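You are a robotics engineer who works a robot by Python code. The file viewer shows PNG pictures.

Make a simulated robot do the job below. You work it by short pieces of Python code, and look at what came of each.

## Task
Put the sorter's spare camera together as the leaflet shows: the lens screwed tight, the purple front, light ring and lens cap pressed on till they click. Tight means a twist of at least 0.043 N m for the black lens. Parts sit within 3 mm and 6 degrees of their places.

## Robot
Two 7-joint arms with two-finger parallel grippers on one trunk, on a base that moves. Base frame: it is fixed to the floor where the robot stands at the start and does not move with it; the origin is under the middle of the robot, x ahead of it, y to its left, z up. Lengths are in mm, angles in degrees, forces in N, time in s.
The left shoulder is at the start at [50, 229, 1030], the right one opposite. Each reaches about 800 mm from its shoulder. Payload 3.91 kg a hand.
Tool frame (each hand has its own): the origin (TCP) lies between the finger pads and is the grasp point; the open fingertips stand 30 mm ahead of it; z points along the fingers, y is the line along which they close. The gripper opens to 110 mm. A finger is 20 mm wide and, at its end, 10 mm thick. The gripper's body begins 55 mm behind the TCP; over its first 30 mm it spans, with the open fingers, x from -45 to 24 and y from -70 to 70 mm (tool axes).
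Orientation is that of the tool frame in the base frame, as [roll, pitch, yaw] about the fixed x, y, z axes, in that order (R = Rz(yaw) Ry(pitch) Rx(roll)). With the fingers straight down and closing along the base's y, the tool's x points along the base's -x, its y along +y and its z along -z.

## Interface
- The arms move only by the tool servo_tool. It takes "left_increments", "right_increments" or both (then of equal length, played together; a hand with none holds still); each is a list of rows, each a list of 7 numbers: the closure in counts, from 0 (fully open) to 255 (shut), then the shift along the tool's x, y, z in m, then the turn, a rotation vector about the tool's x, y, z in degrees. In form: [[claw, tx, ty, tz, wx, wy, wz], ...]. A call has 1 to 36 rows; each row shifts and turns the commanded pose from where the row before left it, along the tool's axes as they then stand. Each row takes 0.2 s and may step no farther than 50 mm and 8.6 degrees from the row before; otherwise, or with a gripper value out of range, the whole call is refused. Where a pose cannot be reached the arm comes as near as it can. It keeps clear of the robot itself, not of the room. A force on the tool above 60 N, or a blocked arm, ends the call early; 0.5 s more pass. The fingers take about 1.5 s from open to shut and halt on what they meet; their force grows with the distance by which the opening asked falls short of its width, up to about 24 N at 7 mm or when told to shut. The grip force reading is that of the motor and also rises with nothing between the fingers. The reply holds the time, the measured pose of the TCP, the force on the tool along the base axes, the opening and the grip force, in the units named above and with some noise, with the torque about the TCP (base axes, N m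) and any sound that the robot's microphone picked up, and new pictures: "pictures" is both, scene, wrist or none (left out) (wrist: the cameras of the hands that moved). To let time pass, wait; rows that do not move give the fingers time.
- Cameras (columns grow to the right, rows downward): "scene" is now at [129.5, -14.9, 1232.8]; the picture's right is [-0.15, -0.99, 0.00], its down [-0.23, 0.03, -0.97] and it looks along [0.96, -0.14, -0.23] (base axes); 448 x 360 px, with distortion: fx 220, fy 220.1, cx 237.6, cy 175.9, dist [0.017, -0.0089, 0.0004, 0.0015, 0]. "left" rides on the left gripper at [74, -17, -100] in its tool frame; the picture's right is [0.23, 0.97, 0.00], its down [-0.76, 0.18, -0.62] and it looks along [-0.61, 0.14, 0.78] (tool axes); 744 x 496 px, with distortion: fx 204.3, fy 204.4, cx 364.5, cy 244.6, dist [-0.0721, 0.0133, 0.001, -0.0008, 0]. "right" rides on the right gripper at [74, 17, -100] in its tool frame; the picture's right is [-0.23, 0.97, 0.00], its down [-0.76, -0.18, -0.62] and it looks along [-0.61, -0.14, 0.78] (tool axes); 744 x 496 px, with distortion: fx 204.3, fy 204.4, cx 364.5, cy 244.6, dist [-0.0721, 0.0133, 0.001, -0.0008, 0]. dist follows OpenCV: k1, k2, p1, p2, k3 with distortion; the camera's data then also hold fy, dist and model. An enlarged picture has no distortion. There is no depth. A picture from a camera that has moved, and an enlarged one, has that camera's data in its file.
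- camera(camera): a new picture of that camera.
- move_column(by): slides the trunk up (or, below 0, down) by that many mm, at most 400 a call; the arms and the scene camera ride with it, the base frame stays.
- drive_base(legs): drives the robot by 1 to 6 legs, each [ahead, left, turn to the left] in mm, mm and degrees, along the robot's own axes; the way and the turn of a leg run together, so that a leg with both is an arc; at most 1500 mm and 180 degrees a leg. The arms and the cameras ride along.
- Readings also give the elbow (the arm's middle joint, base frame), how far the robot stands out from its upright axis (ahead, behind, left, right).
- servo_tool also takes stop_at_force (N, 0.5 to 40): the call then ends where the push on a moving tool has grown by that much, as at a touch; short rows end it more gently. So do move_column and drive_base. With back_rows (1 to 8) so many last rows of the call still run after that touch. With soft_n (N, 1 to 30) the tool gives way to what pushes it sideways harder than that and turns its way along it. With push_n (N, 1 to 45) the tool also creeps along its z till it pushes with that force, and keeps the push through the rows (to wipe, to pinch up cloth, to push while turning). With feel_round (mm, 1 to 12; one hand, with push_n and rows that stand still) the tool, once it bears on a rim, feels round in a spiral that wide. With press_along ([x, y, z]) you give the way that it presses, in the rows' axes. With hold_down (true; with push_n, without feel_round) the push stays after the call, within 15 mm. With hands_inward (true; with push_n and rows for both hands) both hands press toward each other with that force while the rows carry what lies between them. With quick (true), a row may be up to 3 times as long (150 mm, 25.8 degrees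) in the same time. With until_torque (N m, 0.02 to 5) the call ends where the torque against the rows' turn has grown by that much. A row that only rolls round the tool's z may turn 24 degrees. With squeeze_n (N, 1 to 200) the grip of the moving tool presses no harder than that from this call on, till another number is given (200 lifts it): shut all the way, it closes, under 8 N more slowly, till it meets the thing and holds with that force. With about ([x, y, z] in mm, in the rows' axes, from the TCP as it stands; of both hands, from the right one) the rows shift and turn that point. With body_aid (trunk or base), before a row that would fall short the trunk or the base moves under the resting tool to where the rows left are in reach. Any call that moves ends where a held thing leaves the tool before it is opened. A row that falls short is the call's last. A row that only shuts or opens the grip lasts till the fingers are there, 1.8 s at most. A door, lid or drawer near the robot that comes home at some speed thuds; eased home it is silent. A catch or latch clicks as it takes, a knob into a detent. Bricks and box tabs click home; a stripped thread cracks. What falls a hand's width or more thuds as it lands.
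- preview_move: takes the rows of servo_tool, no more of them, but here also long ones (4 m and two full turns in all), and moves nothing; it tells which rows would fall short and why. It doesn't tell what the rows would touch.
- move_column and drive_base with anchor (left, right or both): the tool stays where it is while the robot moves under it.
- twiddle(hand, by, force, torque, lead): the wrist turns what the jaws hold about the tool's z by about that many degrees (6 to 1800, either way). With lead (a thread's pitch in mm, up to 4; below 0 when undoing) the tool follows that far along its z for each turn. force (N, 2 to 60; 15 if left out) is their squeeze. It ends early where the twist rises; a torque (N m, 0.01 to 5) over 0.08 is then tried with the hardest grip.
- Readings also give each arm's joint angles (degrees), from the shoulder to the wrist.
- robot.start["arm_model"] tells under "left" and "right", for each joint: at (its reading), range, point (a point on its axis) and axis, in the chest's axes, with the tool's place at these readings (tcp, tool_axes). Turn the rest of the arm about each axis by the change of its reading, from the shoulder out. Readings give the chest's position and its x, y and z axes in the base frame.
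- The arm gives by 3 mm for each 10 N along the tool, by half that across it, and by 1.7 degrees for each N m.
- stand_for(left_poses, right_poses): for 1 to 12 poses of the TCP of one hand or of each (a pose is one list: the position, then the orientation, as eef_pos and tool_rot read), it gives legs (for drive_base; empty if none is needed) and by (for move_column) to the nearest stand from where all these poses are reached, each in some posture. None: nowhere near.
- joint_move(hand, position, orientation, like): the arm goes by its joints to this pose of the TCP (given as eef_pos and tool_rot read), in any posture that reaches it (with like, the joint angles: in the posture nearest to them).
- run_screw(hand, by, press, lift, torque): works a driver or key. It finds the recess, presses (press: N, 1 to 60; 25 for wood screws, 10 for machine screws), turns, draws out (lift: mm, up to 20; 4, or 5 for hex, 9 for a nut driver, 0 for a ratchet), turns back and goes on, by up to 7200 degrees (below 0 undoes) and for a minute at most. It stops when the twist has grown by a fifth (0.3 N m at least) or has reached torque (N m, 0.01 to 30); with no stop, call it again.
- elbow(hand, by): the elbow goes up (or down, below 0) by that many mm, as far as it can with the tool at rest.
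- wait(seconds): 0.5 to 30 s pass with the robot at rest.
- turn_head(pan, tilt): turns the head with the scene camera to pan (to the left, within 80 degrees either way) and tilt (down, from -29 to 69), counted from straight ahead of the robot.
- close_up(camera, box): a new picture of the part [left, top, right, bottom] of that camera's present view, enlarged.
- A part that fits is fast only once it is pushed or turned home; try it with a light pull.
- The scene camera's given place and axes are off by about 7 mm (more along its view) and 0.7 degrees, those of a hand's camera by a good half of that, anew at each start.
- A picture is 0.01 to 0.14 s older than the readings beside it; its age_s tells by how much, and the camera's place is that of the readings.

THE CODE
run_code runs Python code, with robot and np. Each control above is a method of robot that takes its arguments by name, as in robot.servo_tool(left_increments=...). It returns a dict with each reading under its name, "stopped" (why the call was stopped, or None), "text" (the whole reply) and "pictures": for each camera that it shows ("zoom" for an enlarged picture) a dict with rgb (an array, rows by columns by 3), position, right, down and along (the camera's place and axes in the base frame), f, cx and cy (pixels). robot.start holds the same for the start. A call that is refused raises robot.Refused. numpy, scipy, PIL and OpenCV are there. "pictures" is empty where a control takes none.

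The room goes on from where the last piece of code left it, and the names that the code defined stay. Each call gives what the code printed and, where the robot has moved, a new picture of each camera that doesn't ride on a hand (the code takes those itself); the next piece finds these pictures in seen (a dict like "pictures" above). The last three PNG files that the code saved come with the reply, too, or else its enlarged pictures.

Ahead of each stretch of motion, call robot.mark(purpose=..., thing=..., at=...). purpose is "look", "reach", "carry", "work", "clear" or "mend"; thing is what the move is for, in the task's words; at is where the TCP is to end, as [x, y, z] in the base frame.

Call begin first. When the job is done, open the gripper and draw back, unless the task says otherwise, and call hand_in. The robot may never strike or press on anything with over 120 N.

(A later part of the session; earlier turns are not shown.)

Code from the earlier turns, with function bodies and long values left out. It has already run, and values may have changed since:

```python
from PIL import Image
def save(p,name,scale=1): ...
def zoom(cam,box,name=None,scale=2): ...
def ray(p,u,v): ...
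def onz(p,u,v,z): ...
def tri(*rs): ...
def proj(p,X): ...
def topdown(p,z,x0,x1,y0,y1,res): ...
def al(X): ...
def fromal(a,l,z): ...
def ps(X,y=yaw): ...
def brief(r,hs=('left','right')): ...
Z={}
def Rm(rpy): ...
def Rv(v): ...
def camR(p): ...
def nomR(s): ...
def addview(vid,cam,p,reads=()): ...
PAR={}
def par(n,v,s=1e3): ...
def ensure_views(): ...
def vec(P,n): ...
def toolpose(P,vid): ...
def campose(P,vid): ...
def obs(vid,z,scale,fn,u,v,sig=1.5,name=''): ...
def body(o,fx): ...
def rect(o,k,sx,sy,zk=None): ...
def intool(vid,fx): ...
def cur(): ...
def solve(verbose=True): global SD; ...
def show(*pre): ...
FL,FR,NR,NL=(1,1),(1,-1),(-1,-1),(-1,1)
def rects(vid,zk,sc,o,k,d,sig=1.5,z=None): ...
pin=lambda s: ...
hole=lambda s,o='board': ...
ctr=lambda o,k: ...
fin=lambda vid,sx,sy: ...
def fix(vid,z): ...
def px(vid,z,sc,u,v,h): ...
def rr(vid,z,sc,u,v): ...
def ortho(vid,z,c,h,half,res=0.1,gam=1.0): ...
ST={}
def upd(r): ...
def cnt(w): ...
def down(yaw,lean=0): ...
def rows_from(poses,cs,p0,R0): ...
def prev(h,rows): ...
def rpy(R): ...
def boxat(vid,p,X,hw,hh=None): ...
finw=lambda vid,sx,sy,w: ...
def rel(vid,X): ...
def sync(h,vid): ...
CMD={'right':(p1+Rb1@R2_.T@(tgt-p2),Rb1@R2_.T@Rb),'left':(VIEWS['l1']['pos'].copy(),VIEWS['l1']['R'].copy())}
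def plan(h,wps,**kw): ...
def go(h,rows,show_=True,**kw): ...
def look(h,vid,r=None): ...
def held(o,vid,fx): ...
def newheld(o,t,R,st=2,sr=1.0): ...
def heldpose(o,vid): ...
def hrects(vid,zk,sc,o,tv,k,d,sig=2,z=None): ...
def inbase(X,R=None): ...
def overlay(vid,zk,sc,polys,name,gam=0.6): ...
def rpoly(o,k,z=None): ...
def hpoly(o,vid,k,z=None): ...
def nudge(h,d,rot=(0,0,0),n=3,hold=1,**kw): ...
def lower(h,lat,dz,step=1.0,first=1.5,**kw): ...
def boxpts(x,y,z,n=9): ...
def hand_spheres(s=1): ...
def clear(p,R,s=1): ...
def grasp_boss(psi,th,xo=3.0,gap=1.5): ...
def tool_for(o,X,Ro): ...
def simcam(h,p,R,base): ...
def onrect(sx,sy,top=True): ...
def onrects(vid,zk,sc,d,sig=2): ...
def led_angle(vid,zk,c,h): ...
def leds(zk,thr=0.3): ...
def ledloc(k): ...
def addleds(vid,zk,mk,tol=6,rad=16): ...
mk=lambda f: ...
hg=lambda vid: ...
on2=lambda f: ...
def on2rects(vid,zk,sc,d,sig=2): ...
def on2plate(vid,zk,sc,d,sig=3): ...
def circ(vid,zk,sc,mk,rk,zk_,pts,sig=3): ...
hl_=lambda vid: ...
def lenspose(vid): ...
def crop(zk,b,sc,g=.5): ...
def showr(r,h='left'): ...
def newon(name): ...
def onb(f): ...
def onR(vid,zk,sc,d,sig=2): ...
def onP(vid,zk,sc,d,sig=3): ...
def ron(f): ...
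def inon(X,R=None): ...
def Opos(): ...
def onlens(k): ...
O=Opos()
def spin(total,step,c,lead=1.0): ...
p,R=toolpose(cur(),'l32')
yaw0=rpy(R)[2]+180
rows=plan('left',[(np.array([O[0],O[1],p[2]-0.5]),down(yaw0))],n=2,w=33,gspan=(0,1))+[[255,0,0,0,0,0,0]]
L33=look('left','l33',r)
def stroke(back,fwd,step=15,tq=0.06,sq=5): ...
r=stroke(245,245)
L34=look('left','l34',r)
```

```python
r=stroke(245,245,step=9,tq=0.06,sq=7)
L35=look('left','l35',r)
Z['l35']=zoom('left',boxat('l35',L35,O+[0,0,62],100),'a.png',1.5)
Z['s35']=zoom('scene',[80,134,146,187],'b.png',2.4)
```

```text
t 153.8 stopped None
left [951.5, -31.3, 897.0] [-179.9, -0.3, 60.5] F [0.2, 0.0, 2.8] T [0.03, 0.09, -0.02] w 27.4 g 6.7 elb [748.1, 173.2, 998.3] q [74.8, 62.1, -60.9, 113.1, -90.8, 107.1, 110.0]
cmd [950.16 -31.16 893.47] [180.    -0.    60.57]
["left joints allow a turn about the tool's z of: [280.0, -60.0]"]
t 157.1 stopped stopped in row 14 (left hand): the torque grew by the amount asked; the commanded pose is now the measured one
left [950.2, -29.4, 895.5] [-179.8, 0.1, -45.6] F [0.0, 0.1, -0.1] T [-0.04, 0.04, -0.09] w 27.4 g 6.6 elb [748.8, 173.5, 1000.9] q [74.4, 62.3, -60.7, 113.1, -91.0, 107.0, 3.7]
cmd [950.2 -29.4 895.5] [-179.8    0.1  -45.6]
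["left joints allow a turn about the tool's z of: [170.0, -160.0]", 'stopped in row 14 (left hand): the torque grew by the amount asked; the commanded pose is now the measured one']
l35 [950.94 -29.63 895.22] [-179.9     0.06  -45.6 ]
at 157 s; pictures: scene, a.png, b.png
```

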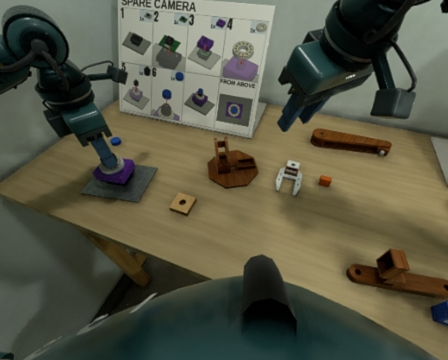

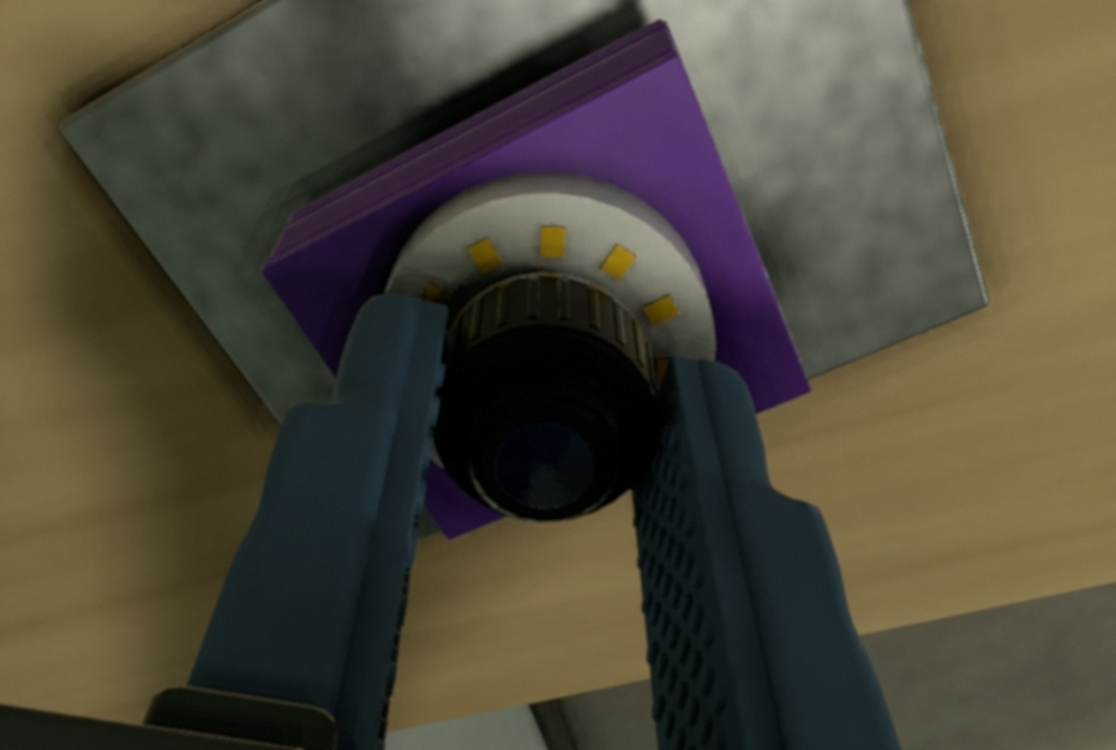

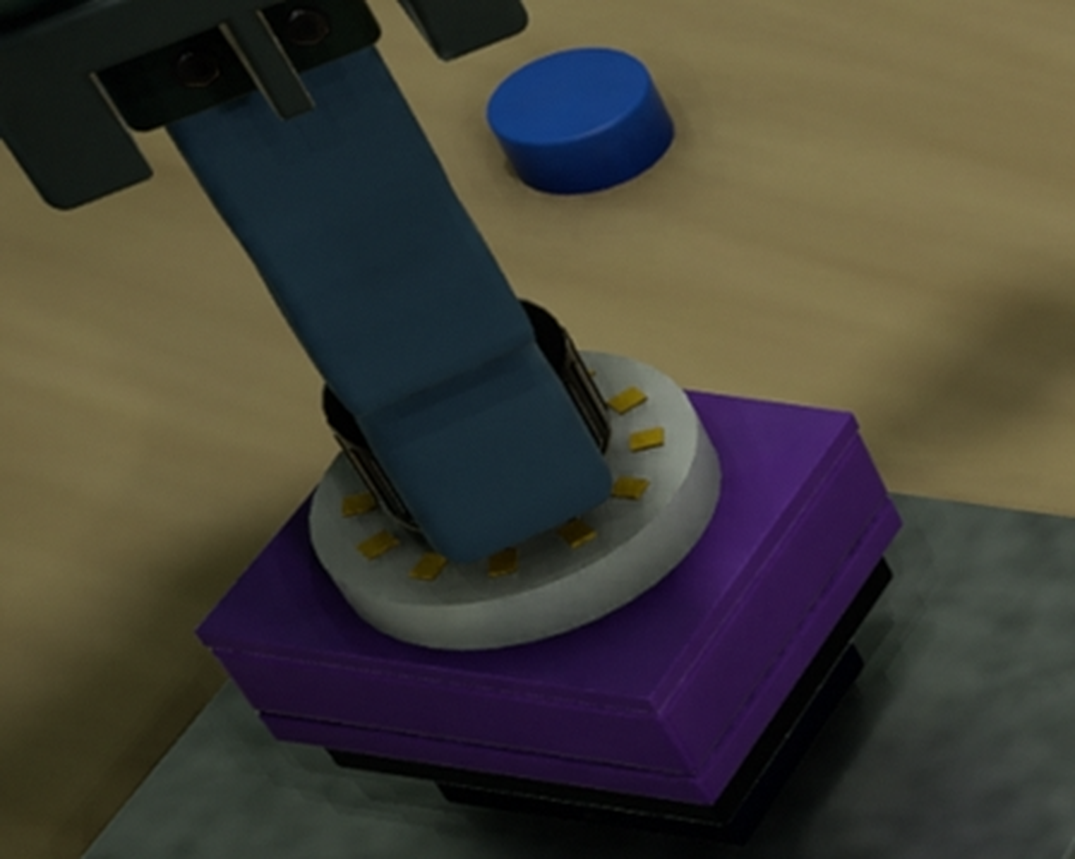

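```python
r=robot.wait(seconds=2.0); print(r['text'])
```

```text
time: 159.1
left_eef_pos: [950.2, -29.4, 895.5]
left_tool_rot: [-179.8, 0.1, -45.6]
left_ft_force: [-0.9, 0.5, -0.6]
left_mean force: [0.2, 0.38, 0.18]
left_wrist_torque: [-0.03, 0.04, -0.07]
left_gripper_width: 27.4
left_grasp_force: 6.9
left_joint angles: [74.4, 62.3, -60.7, 113.0, -91.0, 107.0, 3.7]
left_elbow: [748.8, 173.5, 1000.9]
right_eef_pos: [949.2, -386.0, 999.8]
right_tool_rot: [-179.9, 22.0, -144.1]
right_ft_force: [-0.1, 0.9, 0.2]
right_mean force: [-0.05, 0.17, 0.13]
right_wrist_torque: [0.03, 0.01, -0.03]
right_gripper_width: 31.8
right_grasp_force: 0.1
right_joint angles: [111.0, 36.2, -85.4, 115.6, -82.7, 82.0, -134.8]
right_elbow: [829.0, -719.5, 1129.5]
trunk travel left (down, up): [-252.0, 251.0]
robot x, y, heading: [535.6, -320.3, -0.5]
stands out: [501.0, 295.0, 566.0, 455.0]
chest position: [537.1, -320.2, 1032.7]
chest axes: [[1.0, -0.0091, 0.0], [0.0091, 1.0, 0.0], [0.0, 0.0, 1.0]]
head pan, tilt: [4.9, 48.0]
at 159 s; pictures: scene
```

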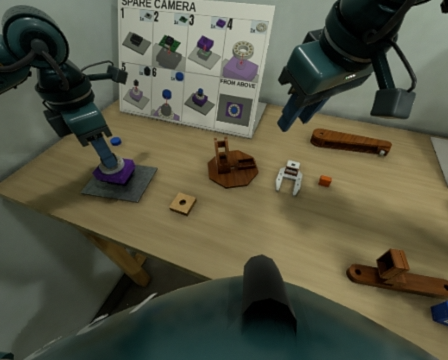

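```python
Z['r35']=zoom('right',[495,168,579,224],'c.png',1.5)
newon('on4'); addview('s35','scene',Z['s35']); addview('r35','right',Z['r35']); ensure_views()
onR('l35','l35',1.5,{FL:(261,271),FR:(679,56),NR:(811,390),NL:(450,540)}); onP('l35','l35',1.5,{NR:(987,304),FL:(60,128)})
onR('s35','s35',2.4,{FR:(851,412),NR:(654,703),NL:(195,632)})
solve(False); addleds('l35','l35',ron); addleds('s35','s35',ron)
par('lz35',49,3)
circ('l35','l35',1.5,onlens('lz35'),'bar.r','bar.z',[(482,288),(547,271),(612,289)])
obs('l35',Z['l35'],1.5,onlens('lz35')(lambda P:(0,0,P['glass.z'])),545,465,4,'glass')
solve(); P=cur(); print('barrel bottom',P['lz35']+P['bar.z'],'earlier',P['lz32']+P['bar.z'],'boss top',P['on.z']+P['boss.z']); show('on4','lz35'); O=Opos(); print(rel('l35',O+[0,0,70]))
```

```text
l35 l35 4 leds, shift [-0.79 -0.01]
s35 s35 3 leds, shift [-0.16 -0.21]
rms 0.5787087988805393 []
barrel bottom 60.10632603842339 earlier 62.353247276951834 boss top 60.669821380895755
on4.x=951.74(0.37)  on4.y=-30.61(0.37)  on4.yaw=-5.69(0.15)
lz35=48.11(0.64)
[ 1.21  0.03 25.68]
at 159 s; pictures: c.png
```

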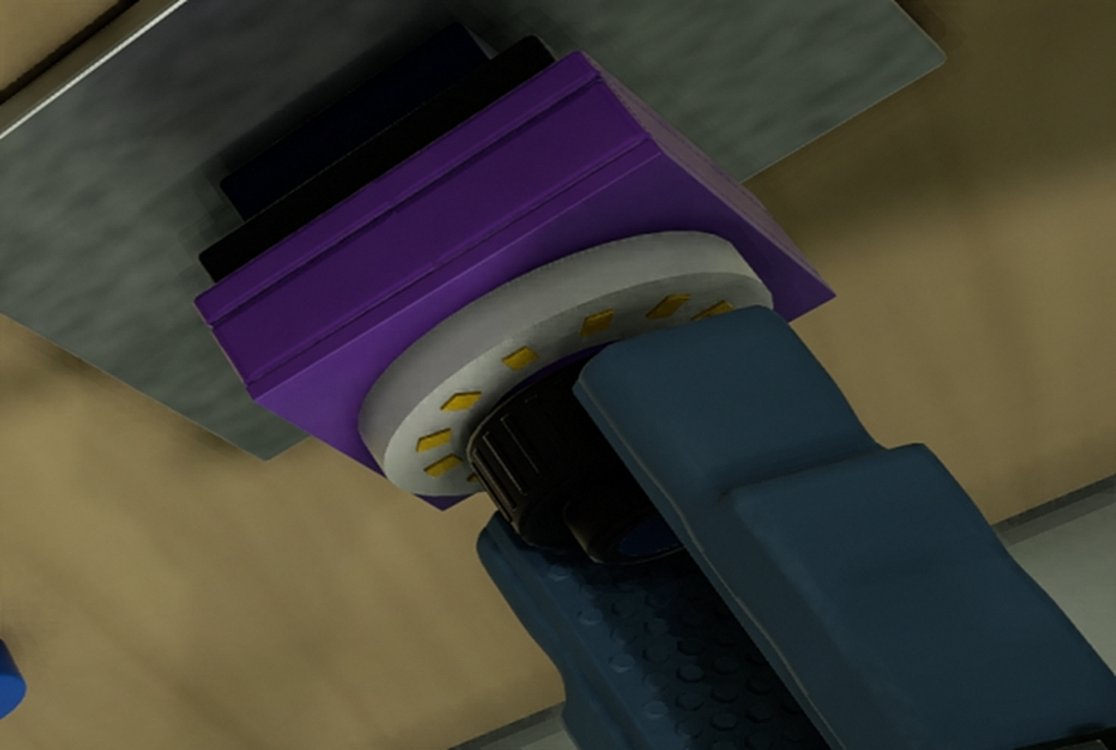

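```python
def tz(n=3):
    v=[robot.wait(seconds=0.5) for _ in range(n)]; print([x['left_wrist_torque'][2] for x in v],[x['left_joint angles'][6] for x in v],[x['left_tool_rot'][2] for x in v]); return np.mean([x['left_wrist_torque'][2] for x in v])
r=go('left',[[255,0,0,0,0,0,0.35]]*3+[[255,0,0,0,0,0,0]]*2)
print(tz(2))
```

```text
t 160.5 stopped None
left [950.2, -29.4, 895.5] [-179.9, 0.1, -46.4] F [0.0, 1.4, -0.5] T [-0.01, 0.03, 0.03] w 27.4 g 6.7 elb [748.8, 173.5, 1000.9] q [74.4, 62.3, -60.7, 113.0, -90.9, 107.0, 2.8]
cmd [950.2 -29.4 895.5] [-179.8     0.1   -46.65]
["left joints allow a turn about the tool's z of: [170.0, -170.0]"]
[0.04, 0.05] [2.8, 2.8] [-46.4, -46.5]
0.045
at 162 s; pictures: scene
```

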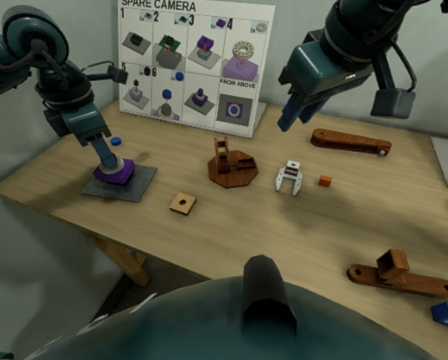

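```python
r=go('left',[[255,0,0,0,0,0,0.3]]*2+[[255,0,0,0,0,0,0]]*2)
print(tz(2))
```

```text
t 162.4 stopped None
left [950.3, -29.4, 895.5] [-179.8, 0.1, -47.0] F [-0.4, 0.1, 0.0] T [0.0, 0.01, 0.06] w 27.4 g 6.6 elb [748.8, 173.5, 1000.9] q [74.3, 62.3, -60.7, 113.0, -90.8, 107.0, 2.3]
cmd [950.2 -29.4 895.5] [-179.8     0.11  -47.25]
["left joints allow a turn about the tool's z of: [170.0, -170.0]"]
[0.02, 0.05] [2.3, 2.3] [-47.0, -47.0]
0.035
at 163 s; pictures: scene
```

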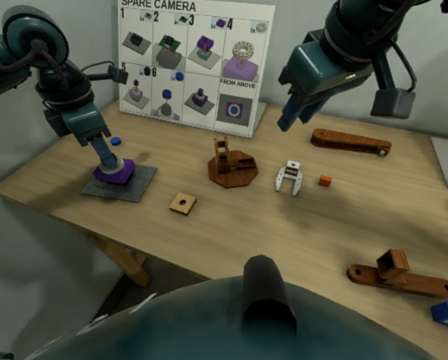

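```python
box=boxat('l35',L35,O+[0,0,62],60)
Z['l36']=zoom('left',box); Z['s36']=zoom('scene',[76,144,160,211])
r=go('left',spin(8,2,255)+[[255,0,0,0,0,0,0]]*2,until_torque=0.09)
print(tz(3))
Z['l37']=zoom('left',box); Z['s37']=zoom('scene',[76,144,160,211])
g=lambda k:(255*(Z[k]['rgb']/255.)**.6).astype(np.uint8)
Image.fromarray(np.vstack([g('l36'),g('l37')])).save('a.png')
Image.fromarray(np.dstack([g('s36')[...,1],g('s37')[...,1],g('s37')[...,1]])).resize((1120,895),Image.LANCZOS).save('b.png')
```

```text
t 165.3 stopped None
left [949.9, -29.2, 895.6] [-179.8, -0.1, -55.1] F [0.3, -0.9, -0.1] T [0.01, 0.0, 0.04] w 27.4 g 6.2 elb [747.7, 172.8, 997.0] q [74.2, 62.5, -60.5, 113.2, -90.9, 106.9, -5.9]
cmd [950.2  -29.4  895.48] [-179.82    0.13  -55.25]
["left joints allow a turn about the tool's z of: [160.0, -170.0]"]
[0.08, 0.08, 0.05] [-5.8, -5.8, -5.9] [-55.0, -55.0, -55.1]
0.07
at 167 s; pictures: scene, a.png, b.png
```

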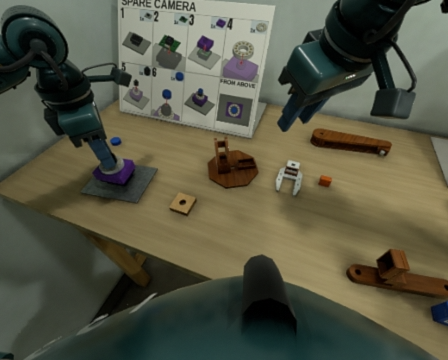

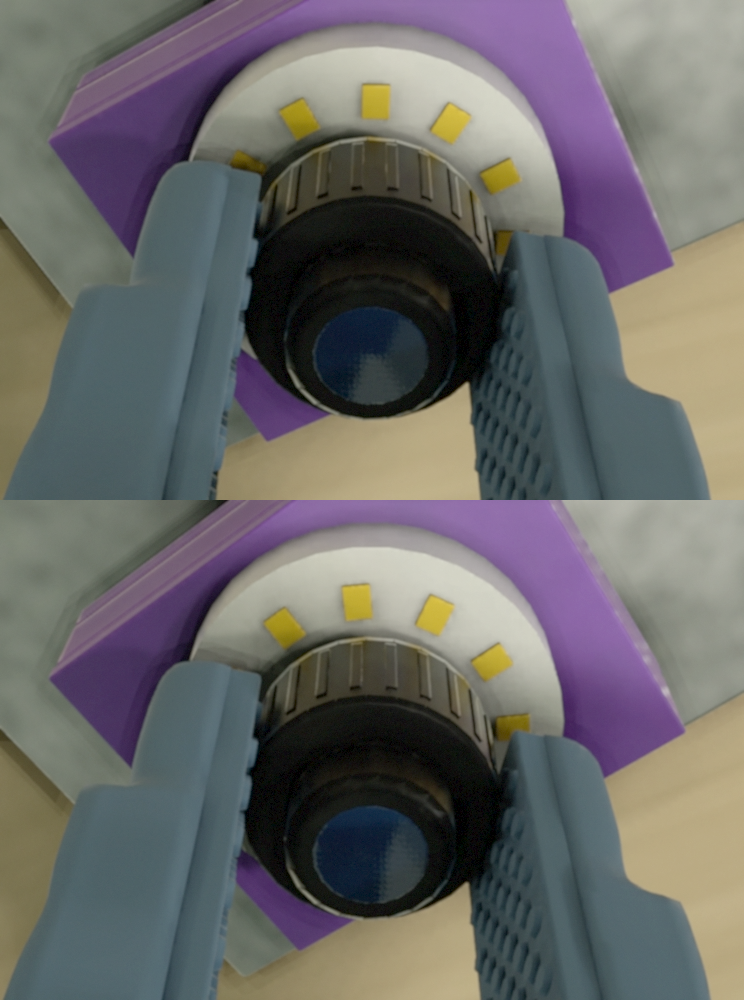

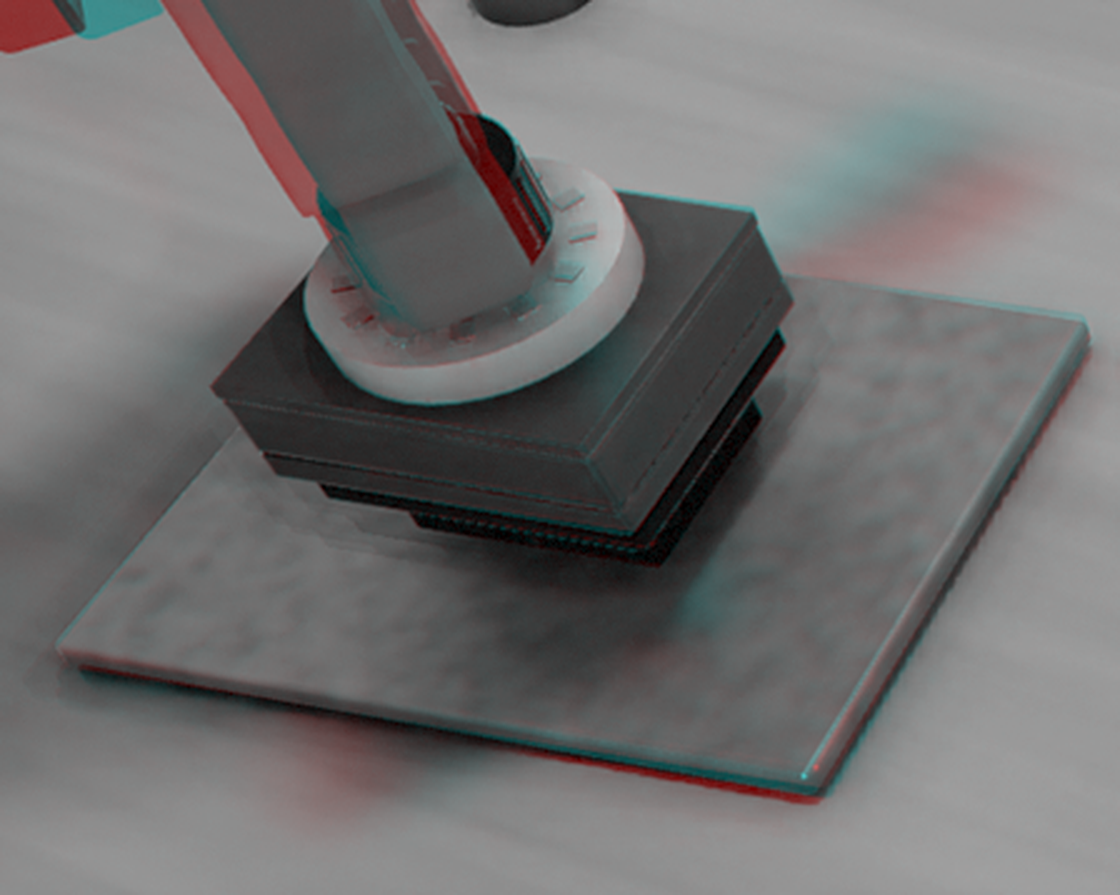

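```python
r=go('left',spin(6,1.5,255)+[[255,0,0,0,0,0,0]]*2)
print(tz(3))
Z['l38']=zoom('left',box); Z['s38']=zoom('scene',[76,144,160,211])
Image.fromarray(np.vstack([g('l37'),g('l38')])).save('a.png')
Image.fromarray(np.dstack([g('s37')[...,1],g('s38')[...,1],g('s38')[...,1]])).resize((1120,895),Image.LANCZOS).save('b.png')
```

```text
t 168.3 stopped None
left [950.2, -29.3, 895.6] [-179.8, 0.3, -60.9] F [-0.7, -0.1, 0.1] T [0.01, -0.01, 0.07] w 27.4 g 6.6 elb [750.5, 169.3, 999.6] q [74.3, 62.2, -60.6, 113.0, -91.1, 107.3, -11.6]
cmd [950.2  -29.4  895.46] [-179.83    0.15  -61.25]
["left joints allow a turn about the tool's z of: [160.0, -180.0]"]
[0.06, 0.07, 0.07] [-11.6, -11.6, -11.6] [-60.9, -60.9, -60.9]
0.06666666666666667
at 170 s; pictures: scene, a.png, b.png
```

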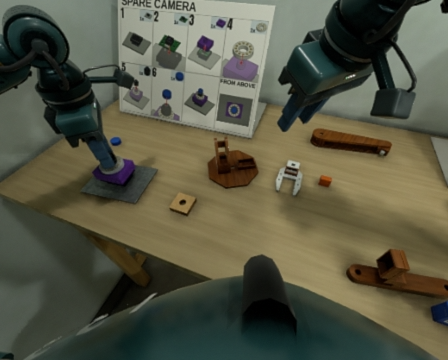

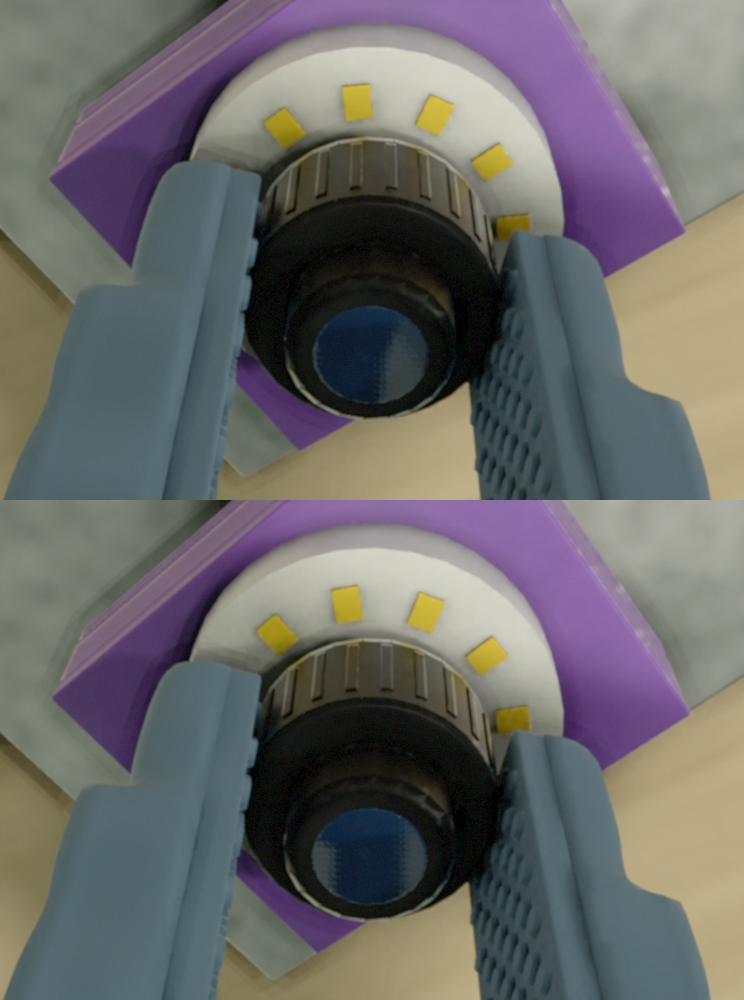

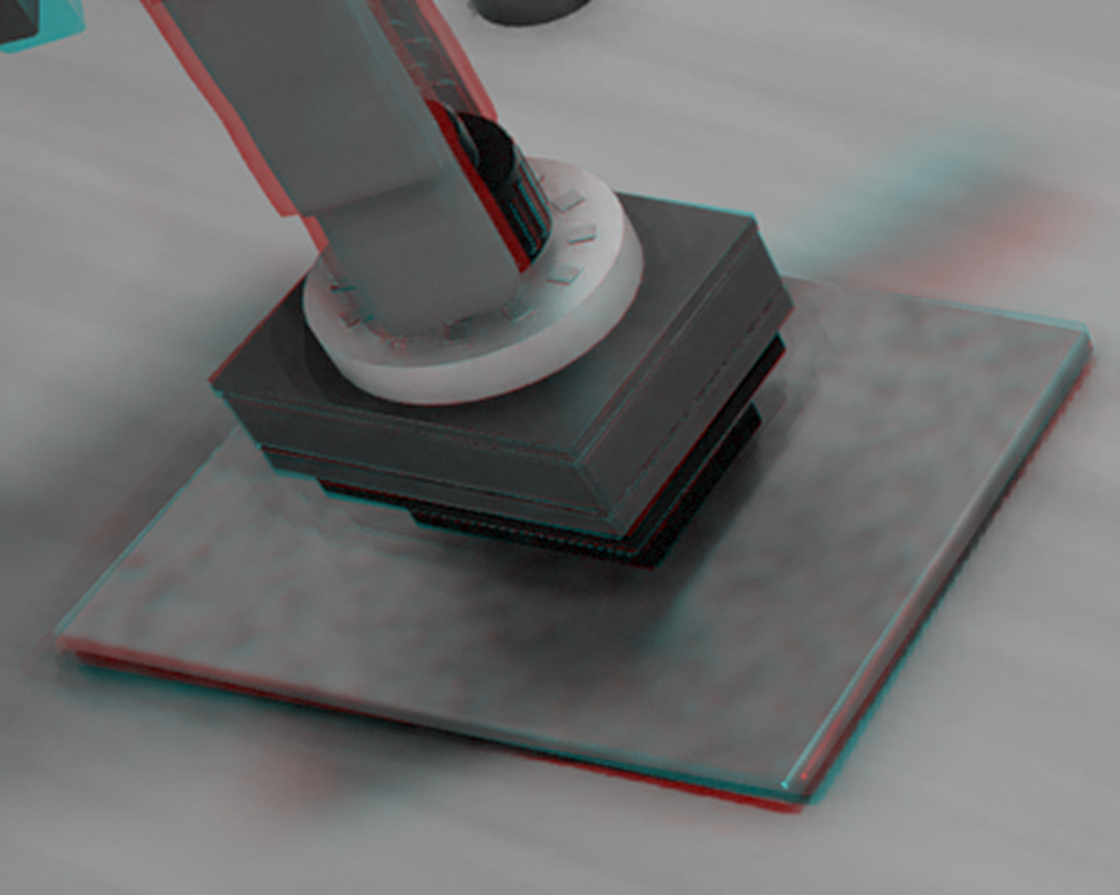

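```python
P=cur(); K=np.array([P['cap.x'],P['cap.y'],P['ZT']]); Rk=down(90)
robot.mark(purpose='clear',thing='black lens',at=list(map(float,CMD['left'][0]+[0,0,40])))
c=cnt(42)
r=go('left',[[c,0,0,0,0,0,0]]*2)
p,R=CMD['left']
rows=plan('left',[(p+[0,0,42],None),(K+[-25,-13,118],Rk),(K+[0,0,85],Rk),(K+[0,0,58],Rk)],v=26,rnd=20); print(len(rows)); prev('left',rows)
pp,RR=p,R; cl=[]
for x in rows: pp=pp+RR@np.array(x[1:4])*1000; RR=RR@Rv(x[4:7]); cl.append((np.round(pp).tolist(),clear(pp,RR,-1)))
print(cl)
```

```text
t 171.4 stopped None
left [950.3, -29.5, 895.3] [-179.7, 0.4, -61.5] F [0.7, 0.0, 0.0] T [-0.02, 0.02, -0.04] w 42.3 g 0.1 elb [750.5, 169.3, 999.6] q [74.2, 62.1, -60.6, 113.0, -91.1, 107.2, -12.1]
cmd [950.2  -29.4  895.46] [-179.83    0.15  -61.25]
["left joints allow a turn about the tool's z of: [160.0, -180.0]"]
11
every row is in reach
[([950.0, -29.0, 903.0], (225.0, 341.0, 172.0)), ([950.0, -29.0, 921.0], (234.0, 341.0, 171.0)), ([961.0, -24.0, 935.0], (233.0, 335.0, 164.0)), ([984.0, -12.0, 931.0], (212.0, 322.0, 149.0)), ([1007.0, 1.0, 927.0], (191.0, 310.0, 135.0)), ([1031.0, 14.0, 922.0], (170.0, 298.0, 121.0)), ([1053.0, 25.0, 915.0], (151.0, 281.0, 109.0)), ([1070.0, 34.0, 897.0], (129.0, 267.0, 96.0)), ([1079.0, 39.0, 877.0], (113.0, 260.0, 90.0)), ([1080.0, 39.0, 863.0], (106.0, 259.0, 89.0)), ([1080.0, 39.0, 858.0], (103.0, 259.0, 89.0))]
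at 171 s; pictures: scene
```

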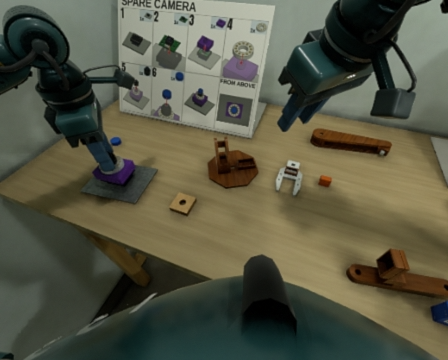

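```python
robot.mark(purpose='reach',thing='lens cap',at=list(map(float,K+[0,0,32.5])))
r=go('left',rows+[[rows[-1][0],0,0,0,0,0,0]]); print(al(np.array(r['left_elbow'])))
L39=look('left','l39',r)
Z['l39']=zoom('left',boxat('l39',L39,K+[0,0,15],75),'a.png',1.5)
Z['s39']=zoom('scene',[76,134,160,206],'b.png',2.4)
Z['r39']=zoom('right',[495,168,579,224],'c.png',1.5)
```

```text
t 174.0 stopped None
left [1080.2, 38.7, 858.7] [-179.7, -0.1, -90.0] F [0.8, 0.2, -0.4] T [0.0, -0.02, -0.01] w 42.3 g 0.1 elb [799.1, 137.6, 1009.7] q [82.1, 51.6, -74.6, 75.4, -97.1, 97.4, -66.8]
cmd [1079.74   39.21  857.69] [-180.    0.  -90.]
["left joints allow a turn about the tool's z of: [100.0, -240.0]"]
[ 731.44  349.98 1009.7 ]
l39 [1079.75   38.82  858.78] [-179.71   -0.03  -89.99]
at 174 s; pictures: scene, a.png, b.png, c.png
```

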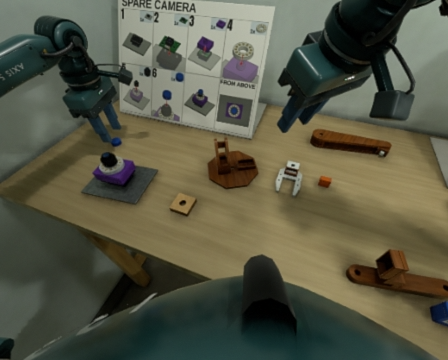

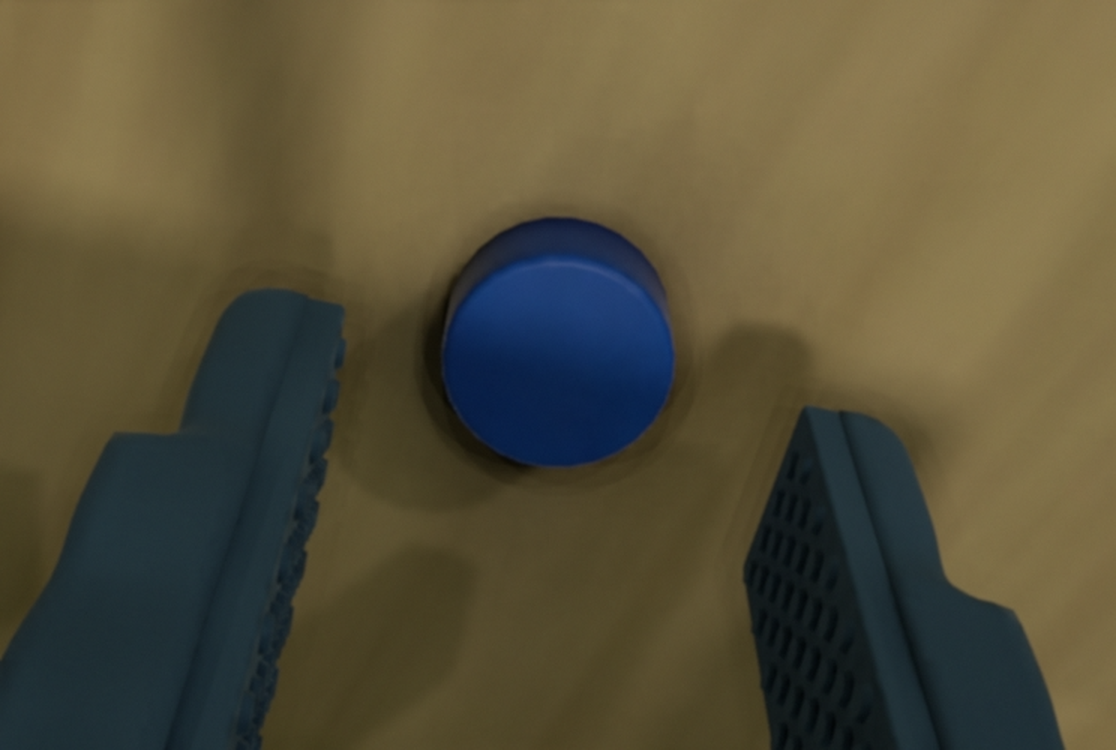

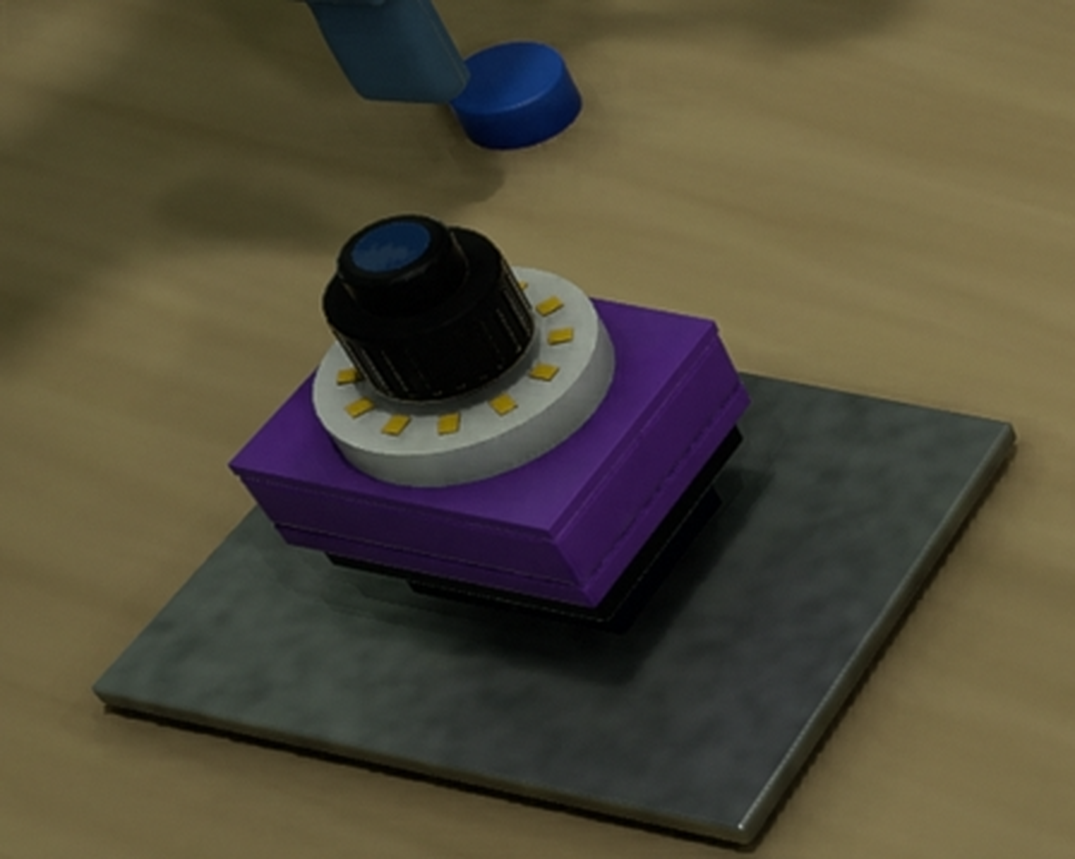

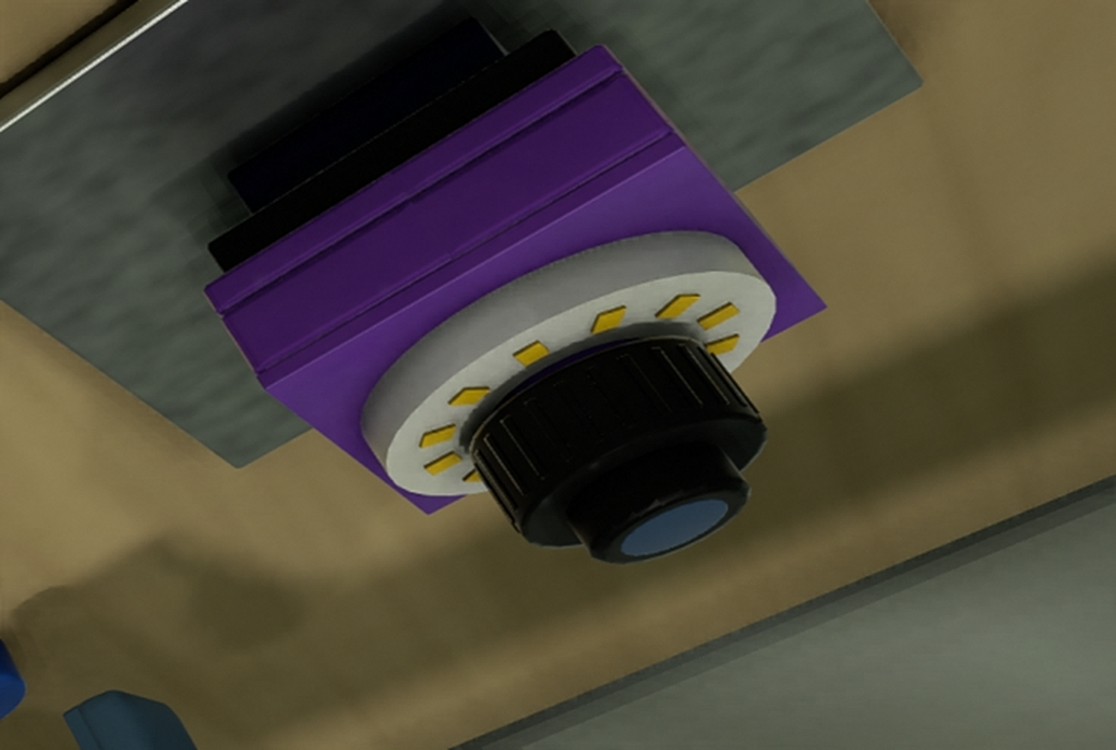

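```python
newon('on5'); PAR['on5.yaw']=[-8.5,-8.5,5]; addview('s39','scene',Z['s39']); addview('r39','right',Z['r39']); ensure_views()
onR('s39','s39',2.4,{FR:(714,321),NR:(550,531),NL:(228,465)}); onP('s39','s39',2.4,{NL:(91,688),FR:(1012,424),NR:(743,832)},4)
onR('r39','r39',1.5,{FR:(267,390),NR:(686,144),NL:(828,306),FL:(428,514)}); onP('r39','r39',1.5,{NL:(923,85),FL:(239,469)},4)
par('lz39',48.7,2); par('lx39',0,.5); par('ly39',0,.5)
gl39=onb(lambda P:(P['lx39'],P['ly39'],P['lz39']+P['glass.z']))
obs('s39',Z['s39'],2.4,gl39,391,246,2,'glass'); obs('r39',Z['r39'],1.5,gl39,674,528,3,'glass')
par('capr',12.4,0.3); par('capz',10.4,0.5); par('capz0',0.3,0.2)
mkc=lambda f:body('cap',f)
circ('l39','l39',1.5,mkc,'capr','capz',[(442,362),(675,360),(558,467),(476,438),(640,438)],2.5)
circ('l39','l39',1.5,mkc,'capr','capz0',[(558,217),(500,233),(615,232)],2.5)
solve(False); addleds('s39','s39',ron); addleds('r39','r39',ron)
solve(); show('on5','lz39','lx39','ly39','cap','ron'); P=cur(); K=np.array([P['cap.x'],P['cap.y'],P['ZT']]); e=toolpose(P,'l39')[0]-CMD['left'][0]; print(rel('l39',K),e,'lens top',P['lz39']+P['glass.z'])
r=go('left',plan('left',[(K+[0,0,32.5]-0.5*e,Rk)],w=34,n=5),stop_at_force=4)
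L40=look('left','l40',r); Z['l40']=zoom('left',boxat('l40',L40,K+[0,0,10],75),'a.png',1.5); print(rel('l40',K))
```

```text
s39 s39 7 leds, shift [-0.15 -0.42]
r39 r39 8 leds, shift [-1.05  0.21]
rms 0.574374760433311 []
on5.x=951.63(0.51)  on5.y=-30.92(0.61)  on5.yaw=-9.14(0.14)
lz39=48.83(0.46)
lx39=0.04(0.25)
ly39=0.02(0.39)
cap.x=1079.75(0.30)  cap.y=39.35(0.33)  cap.yaw=0.34(10.14)  capt.z=10.49(0.52)  capr=12.47(0.13)  capz=10.49(0.44)  capz0=0.31(0.20)
ron.z=49.80(0.21)  ron.x=0.03(0.06)  ron.y=0.10(0.07)  ron.a=0.37(0.18)
[-0.73  0.4  58.97] [ 0.11 -0.55  1.01] lens top 83.87742794231198
t 176.2 stopped None
left [1081.5, 40.2, 831.9] [-179.8, -0.1, -90.0] F [-0.2, 0.4, -0.5] T [0.0, 0.02, -0.01] w 36.0 g 0.0 elb [798.4, 138.0, 1001.3] q [79.4, 51.6, -75.2, 75.3, -98.0, 94.3, -66.9]
cmd [1079.7    39.63  831.71] [-180.    0.  -90.]
["left joints allow a turn about the tool's z of: [100.0, -240.0]"]
l40 [1080.82   39.49  831.07] [-179.8    -0.08  -90.07]
[ 0.09  1.17 31.35]
at 176 s; pictures: scene, a.png
```

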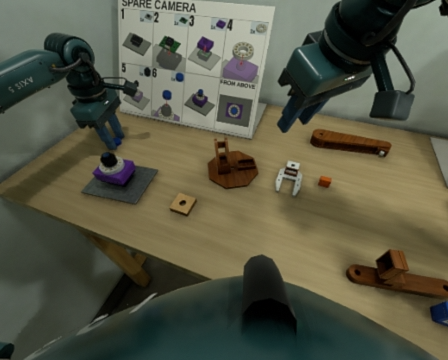

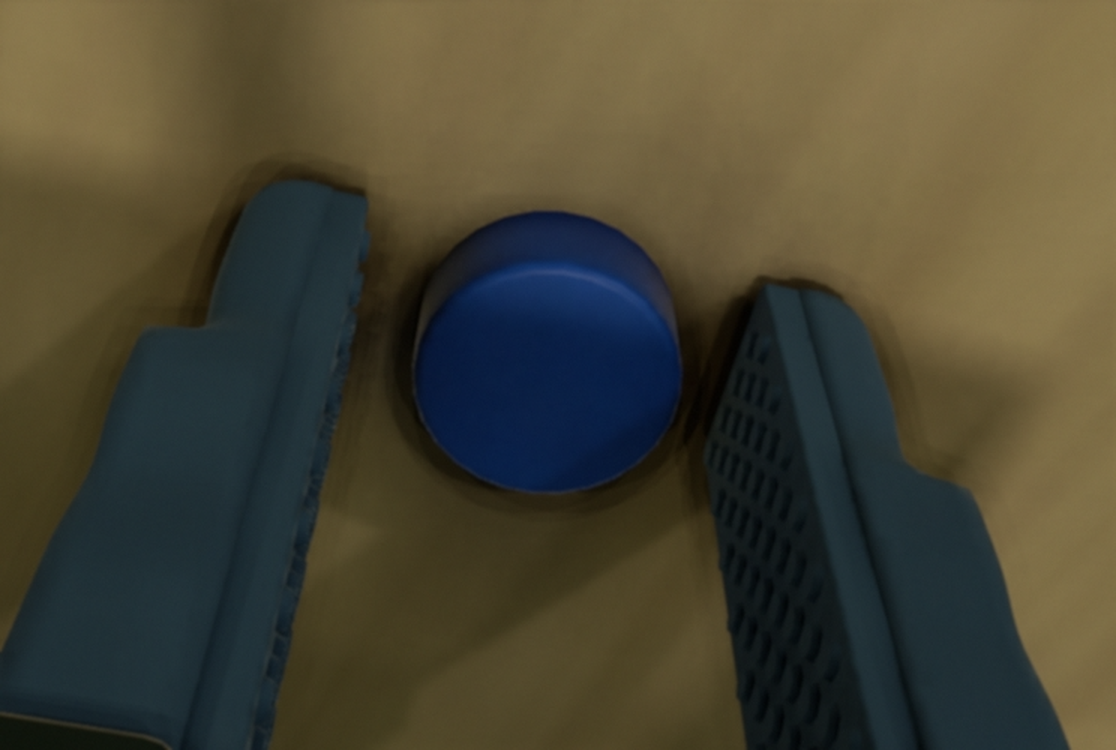

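```python
circ('l40','l40',1.5,mkc,'capr','capz',[(414,375),(682,375),(548,493),(455,461),(640,461)],2.5)
circ('l40','l40',1.5,mkc,'capr','capz0',[(548,211),(480,230),(615,228)],2.5)
solve(); P=cur(); K=np.array([P['cap.x'],P['cap.y'],P['ZT']]); t=rel('l40',K); print(t)
dz=float(np.clip(t[2]-32.5,-1,1))
r=go('left',[[ST['left']['c'],float(.7*t[0]/1000),float(.7*t[1]/1000),dz/1000,0,0,0]]+[[255,0,0,0,0,0,0]]*2,squeeze_n=18)
assert 22<r['left_gripper_width']<26.5
L41=look('left','l41',r); Z['l41']=zoom('left',boxat('l41',L41,K+[0,0,10],75),'a.png',1.5)
tk=rel('l41',K); print(tk); tk[1]=0
newheld('hk',tk,np.diag([-1.,1,-1]),st=0.8,sr=0.6)
O=Opos(); pe=O+[0,0,91]-Rk@tk
rows=plan('left',[(CMD['left'][0]+[-6,-3,88],None),(pe+[20,11,20],Rk),(pe,Rk)],v=26,rnd=22); print(len(rows)); prev('left',rows)
pp,RR=CMD['left']; cl=[]
for x in rows: pp=pp+RR@np.array(x[1:4])*1000; RR=RR@Rv(x[4:7]); cl.append(np.round(pp+RR@tk-O).tolist())
print(cl)
```

```text
rms 0.5735741378577682 []
[-0.31  0.4  31.46]
t 177.3 stopped None
left [1081.3, 38.5, 831.8] [-179.8, -0.1, -90.0] F [-0.2, -0.2, 0.1] T [0.02, 0.01, 0.01] w 24.1 g 16.6 elb [798.4, 138.0, 1001.3] q [79.5, 51.6, -75.2, 75.3, -98.0, 94.4, -66.9]
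cmd [1079.42   39.85  832.71] [-180.    0.  -90.]
["left joints allow a turn about the tool's z of: [100.0, -240.0]"]
l41 [1081.16   38.5   831.46] [-179.76   -0.17  -90.  ]
[-1.15  1.27 31.76]
12
every row is in reach
[[127.0, 72.0, 8.0], [126.0, 71.0, 25.0], [124.0, 70.0, 50.0], [122.0, 69.0, 74.0], [112.0, 63.0, 90.0], [92.0, 52.0, 96.0], [71.0, 40.0, 100.0], [49.0, 28.0, 105.0], [28.0, 16.0, 108.0], [12.0, 7.0, 102.0], [3.0, 2.0, 94.0], [0.0, -0.0, 91.0]]
at 177 s; pictures: scene, a.png
```

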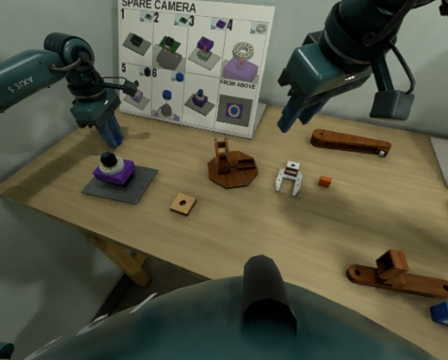

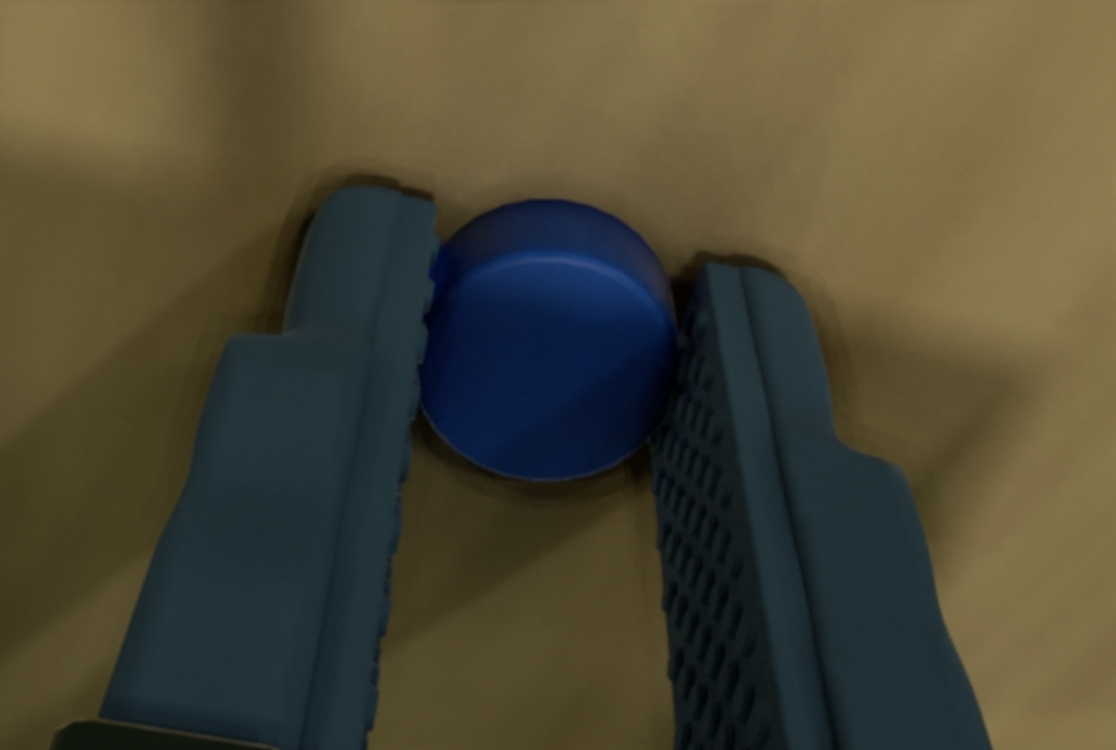

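```python
PAR['hk.t0']=[-0.3,-0.3,0.8]; PAR['hk.t2']=[31.6,31.6,0.5]
robot.mark(purpose='carry',thing='lens cap',at=list(map(float,O+[0,0,108])))
r=go('left',rows+[[255,0,0,0,0,0,0]]*2); print(al(np.array(r['left_elbow'])))
L42=look('left','l42',r)
Z['l42']=zoom('left',boxat('l42',L42,O+[0,0,76],95),'a.png',1.5)
Z['s42']=zoom('scene',[76,128,146,186],'b.png',2.4)
Z['r42']=zoom('right',[495,170,588,232],'c.png',1.5)
```

```text
t 180.2 stopped None
left [952.5, -33.0, 923.4] [-179.8, -0.1, -90.0] F [0.3, 0.6, 0.6] T [0.01, -0.02, -0.01] w 24.1 g 16.2 elb [749.6, 175.7, 1032.3] q [86.7, 63.0, -70.7, 111.7, -85.3, 105.5, -40.3]
cmd [951.65 -32.05 922.45] [-180.    0.  -90.]
["left joints allow a turn about the tool's z of: [130.0, -210.0]"]
[ 673.44  373.16 1032.3 ]
l42 [952.03 -32.61 922.68] [-179.79   -0.07  -89.99]
at 180 s; pictures: scene, a.png, b.png, c.png
```

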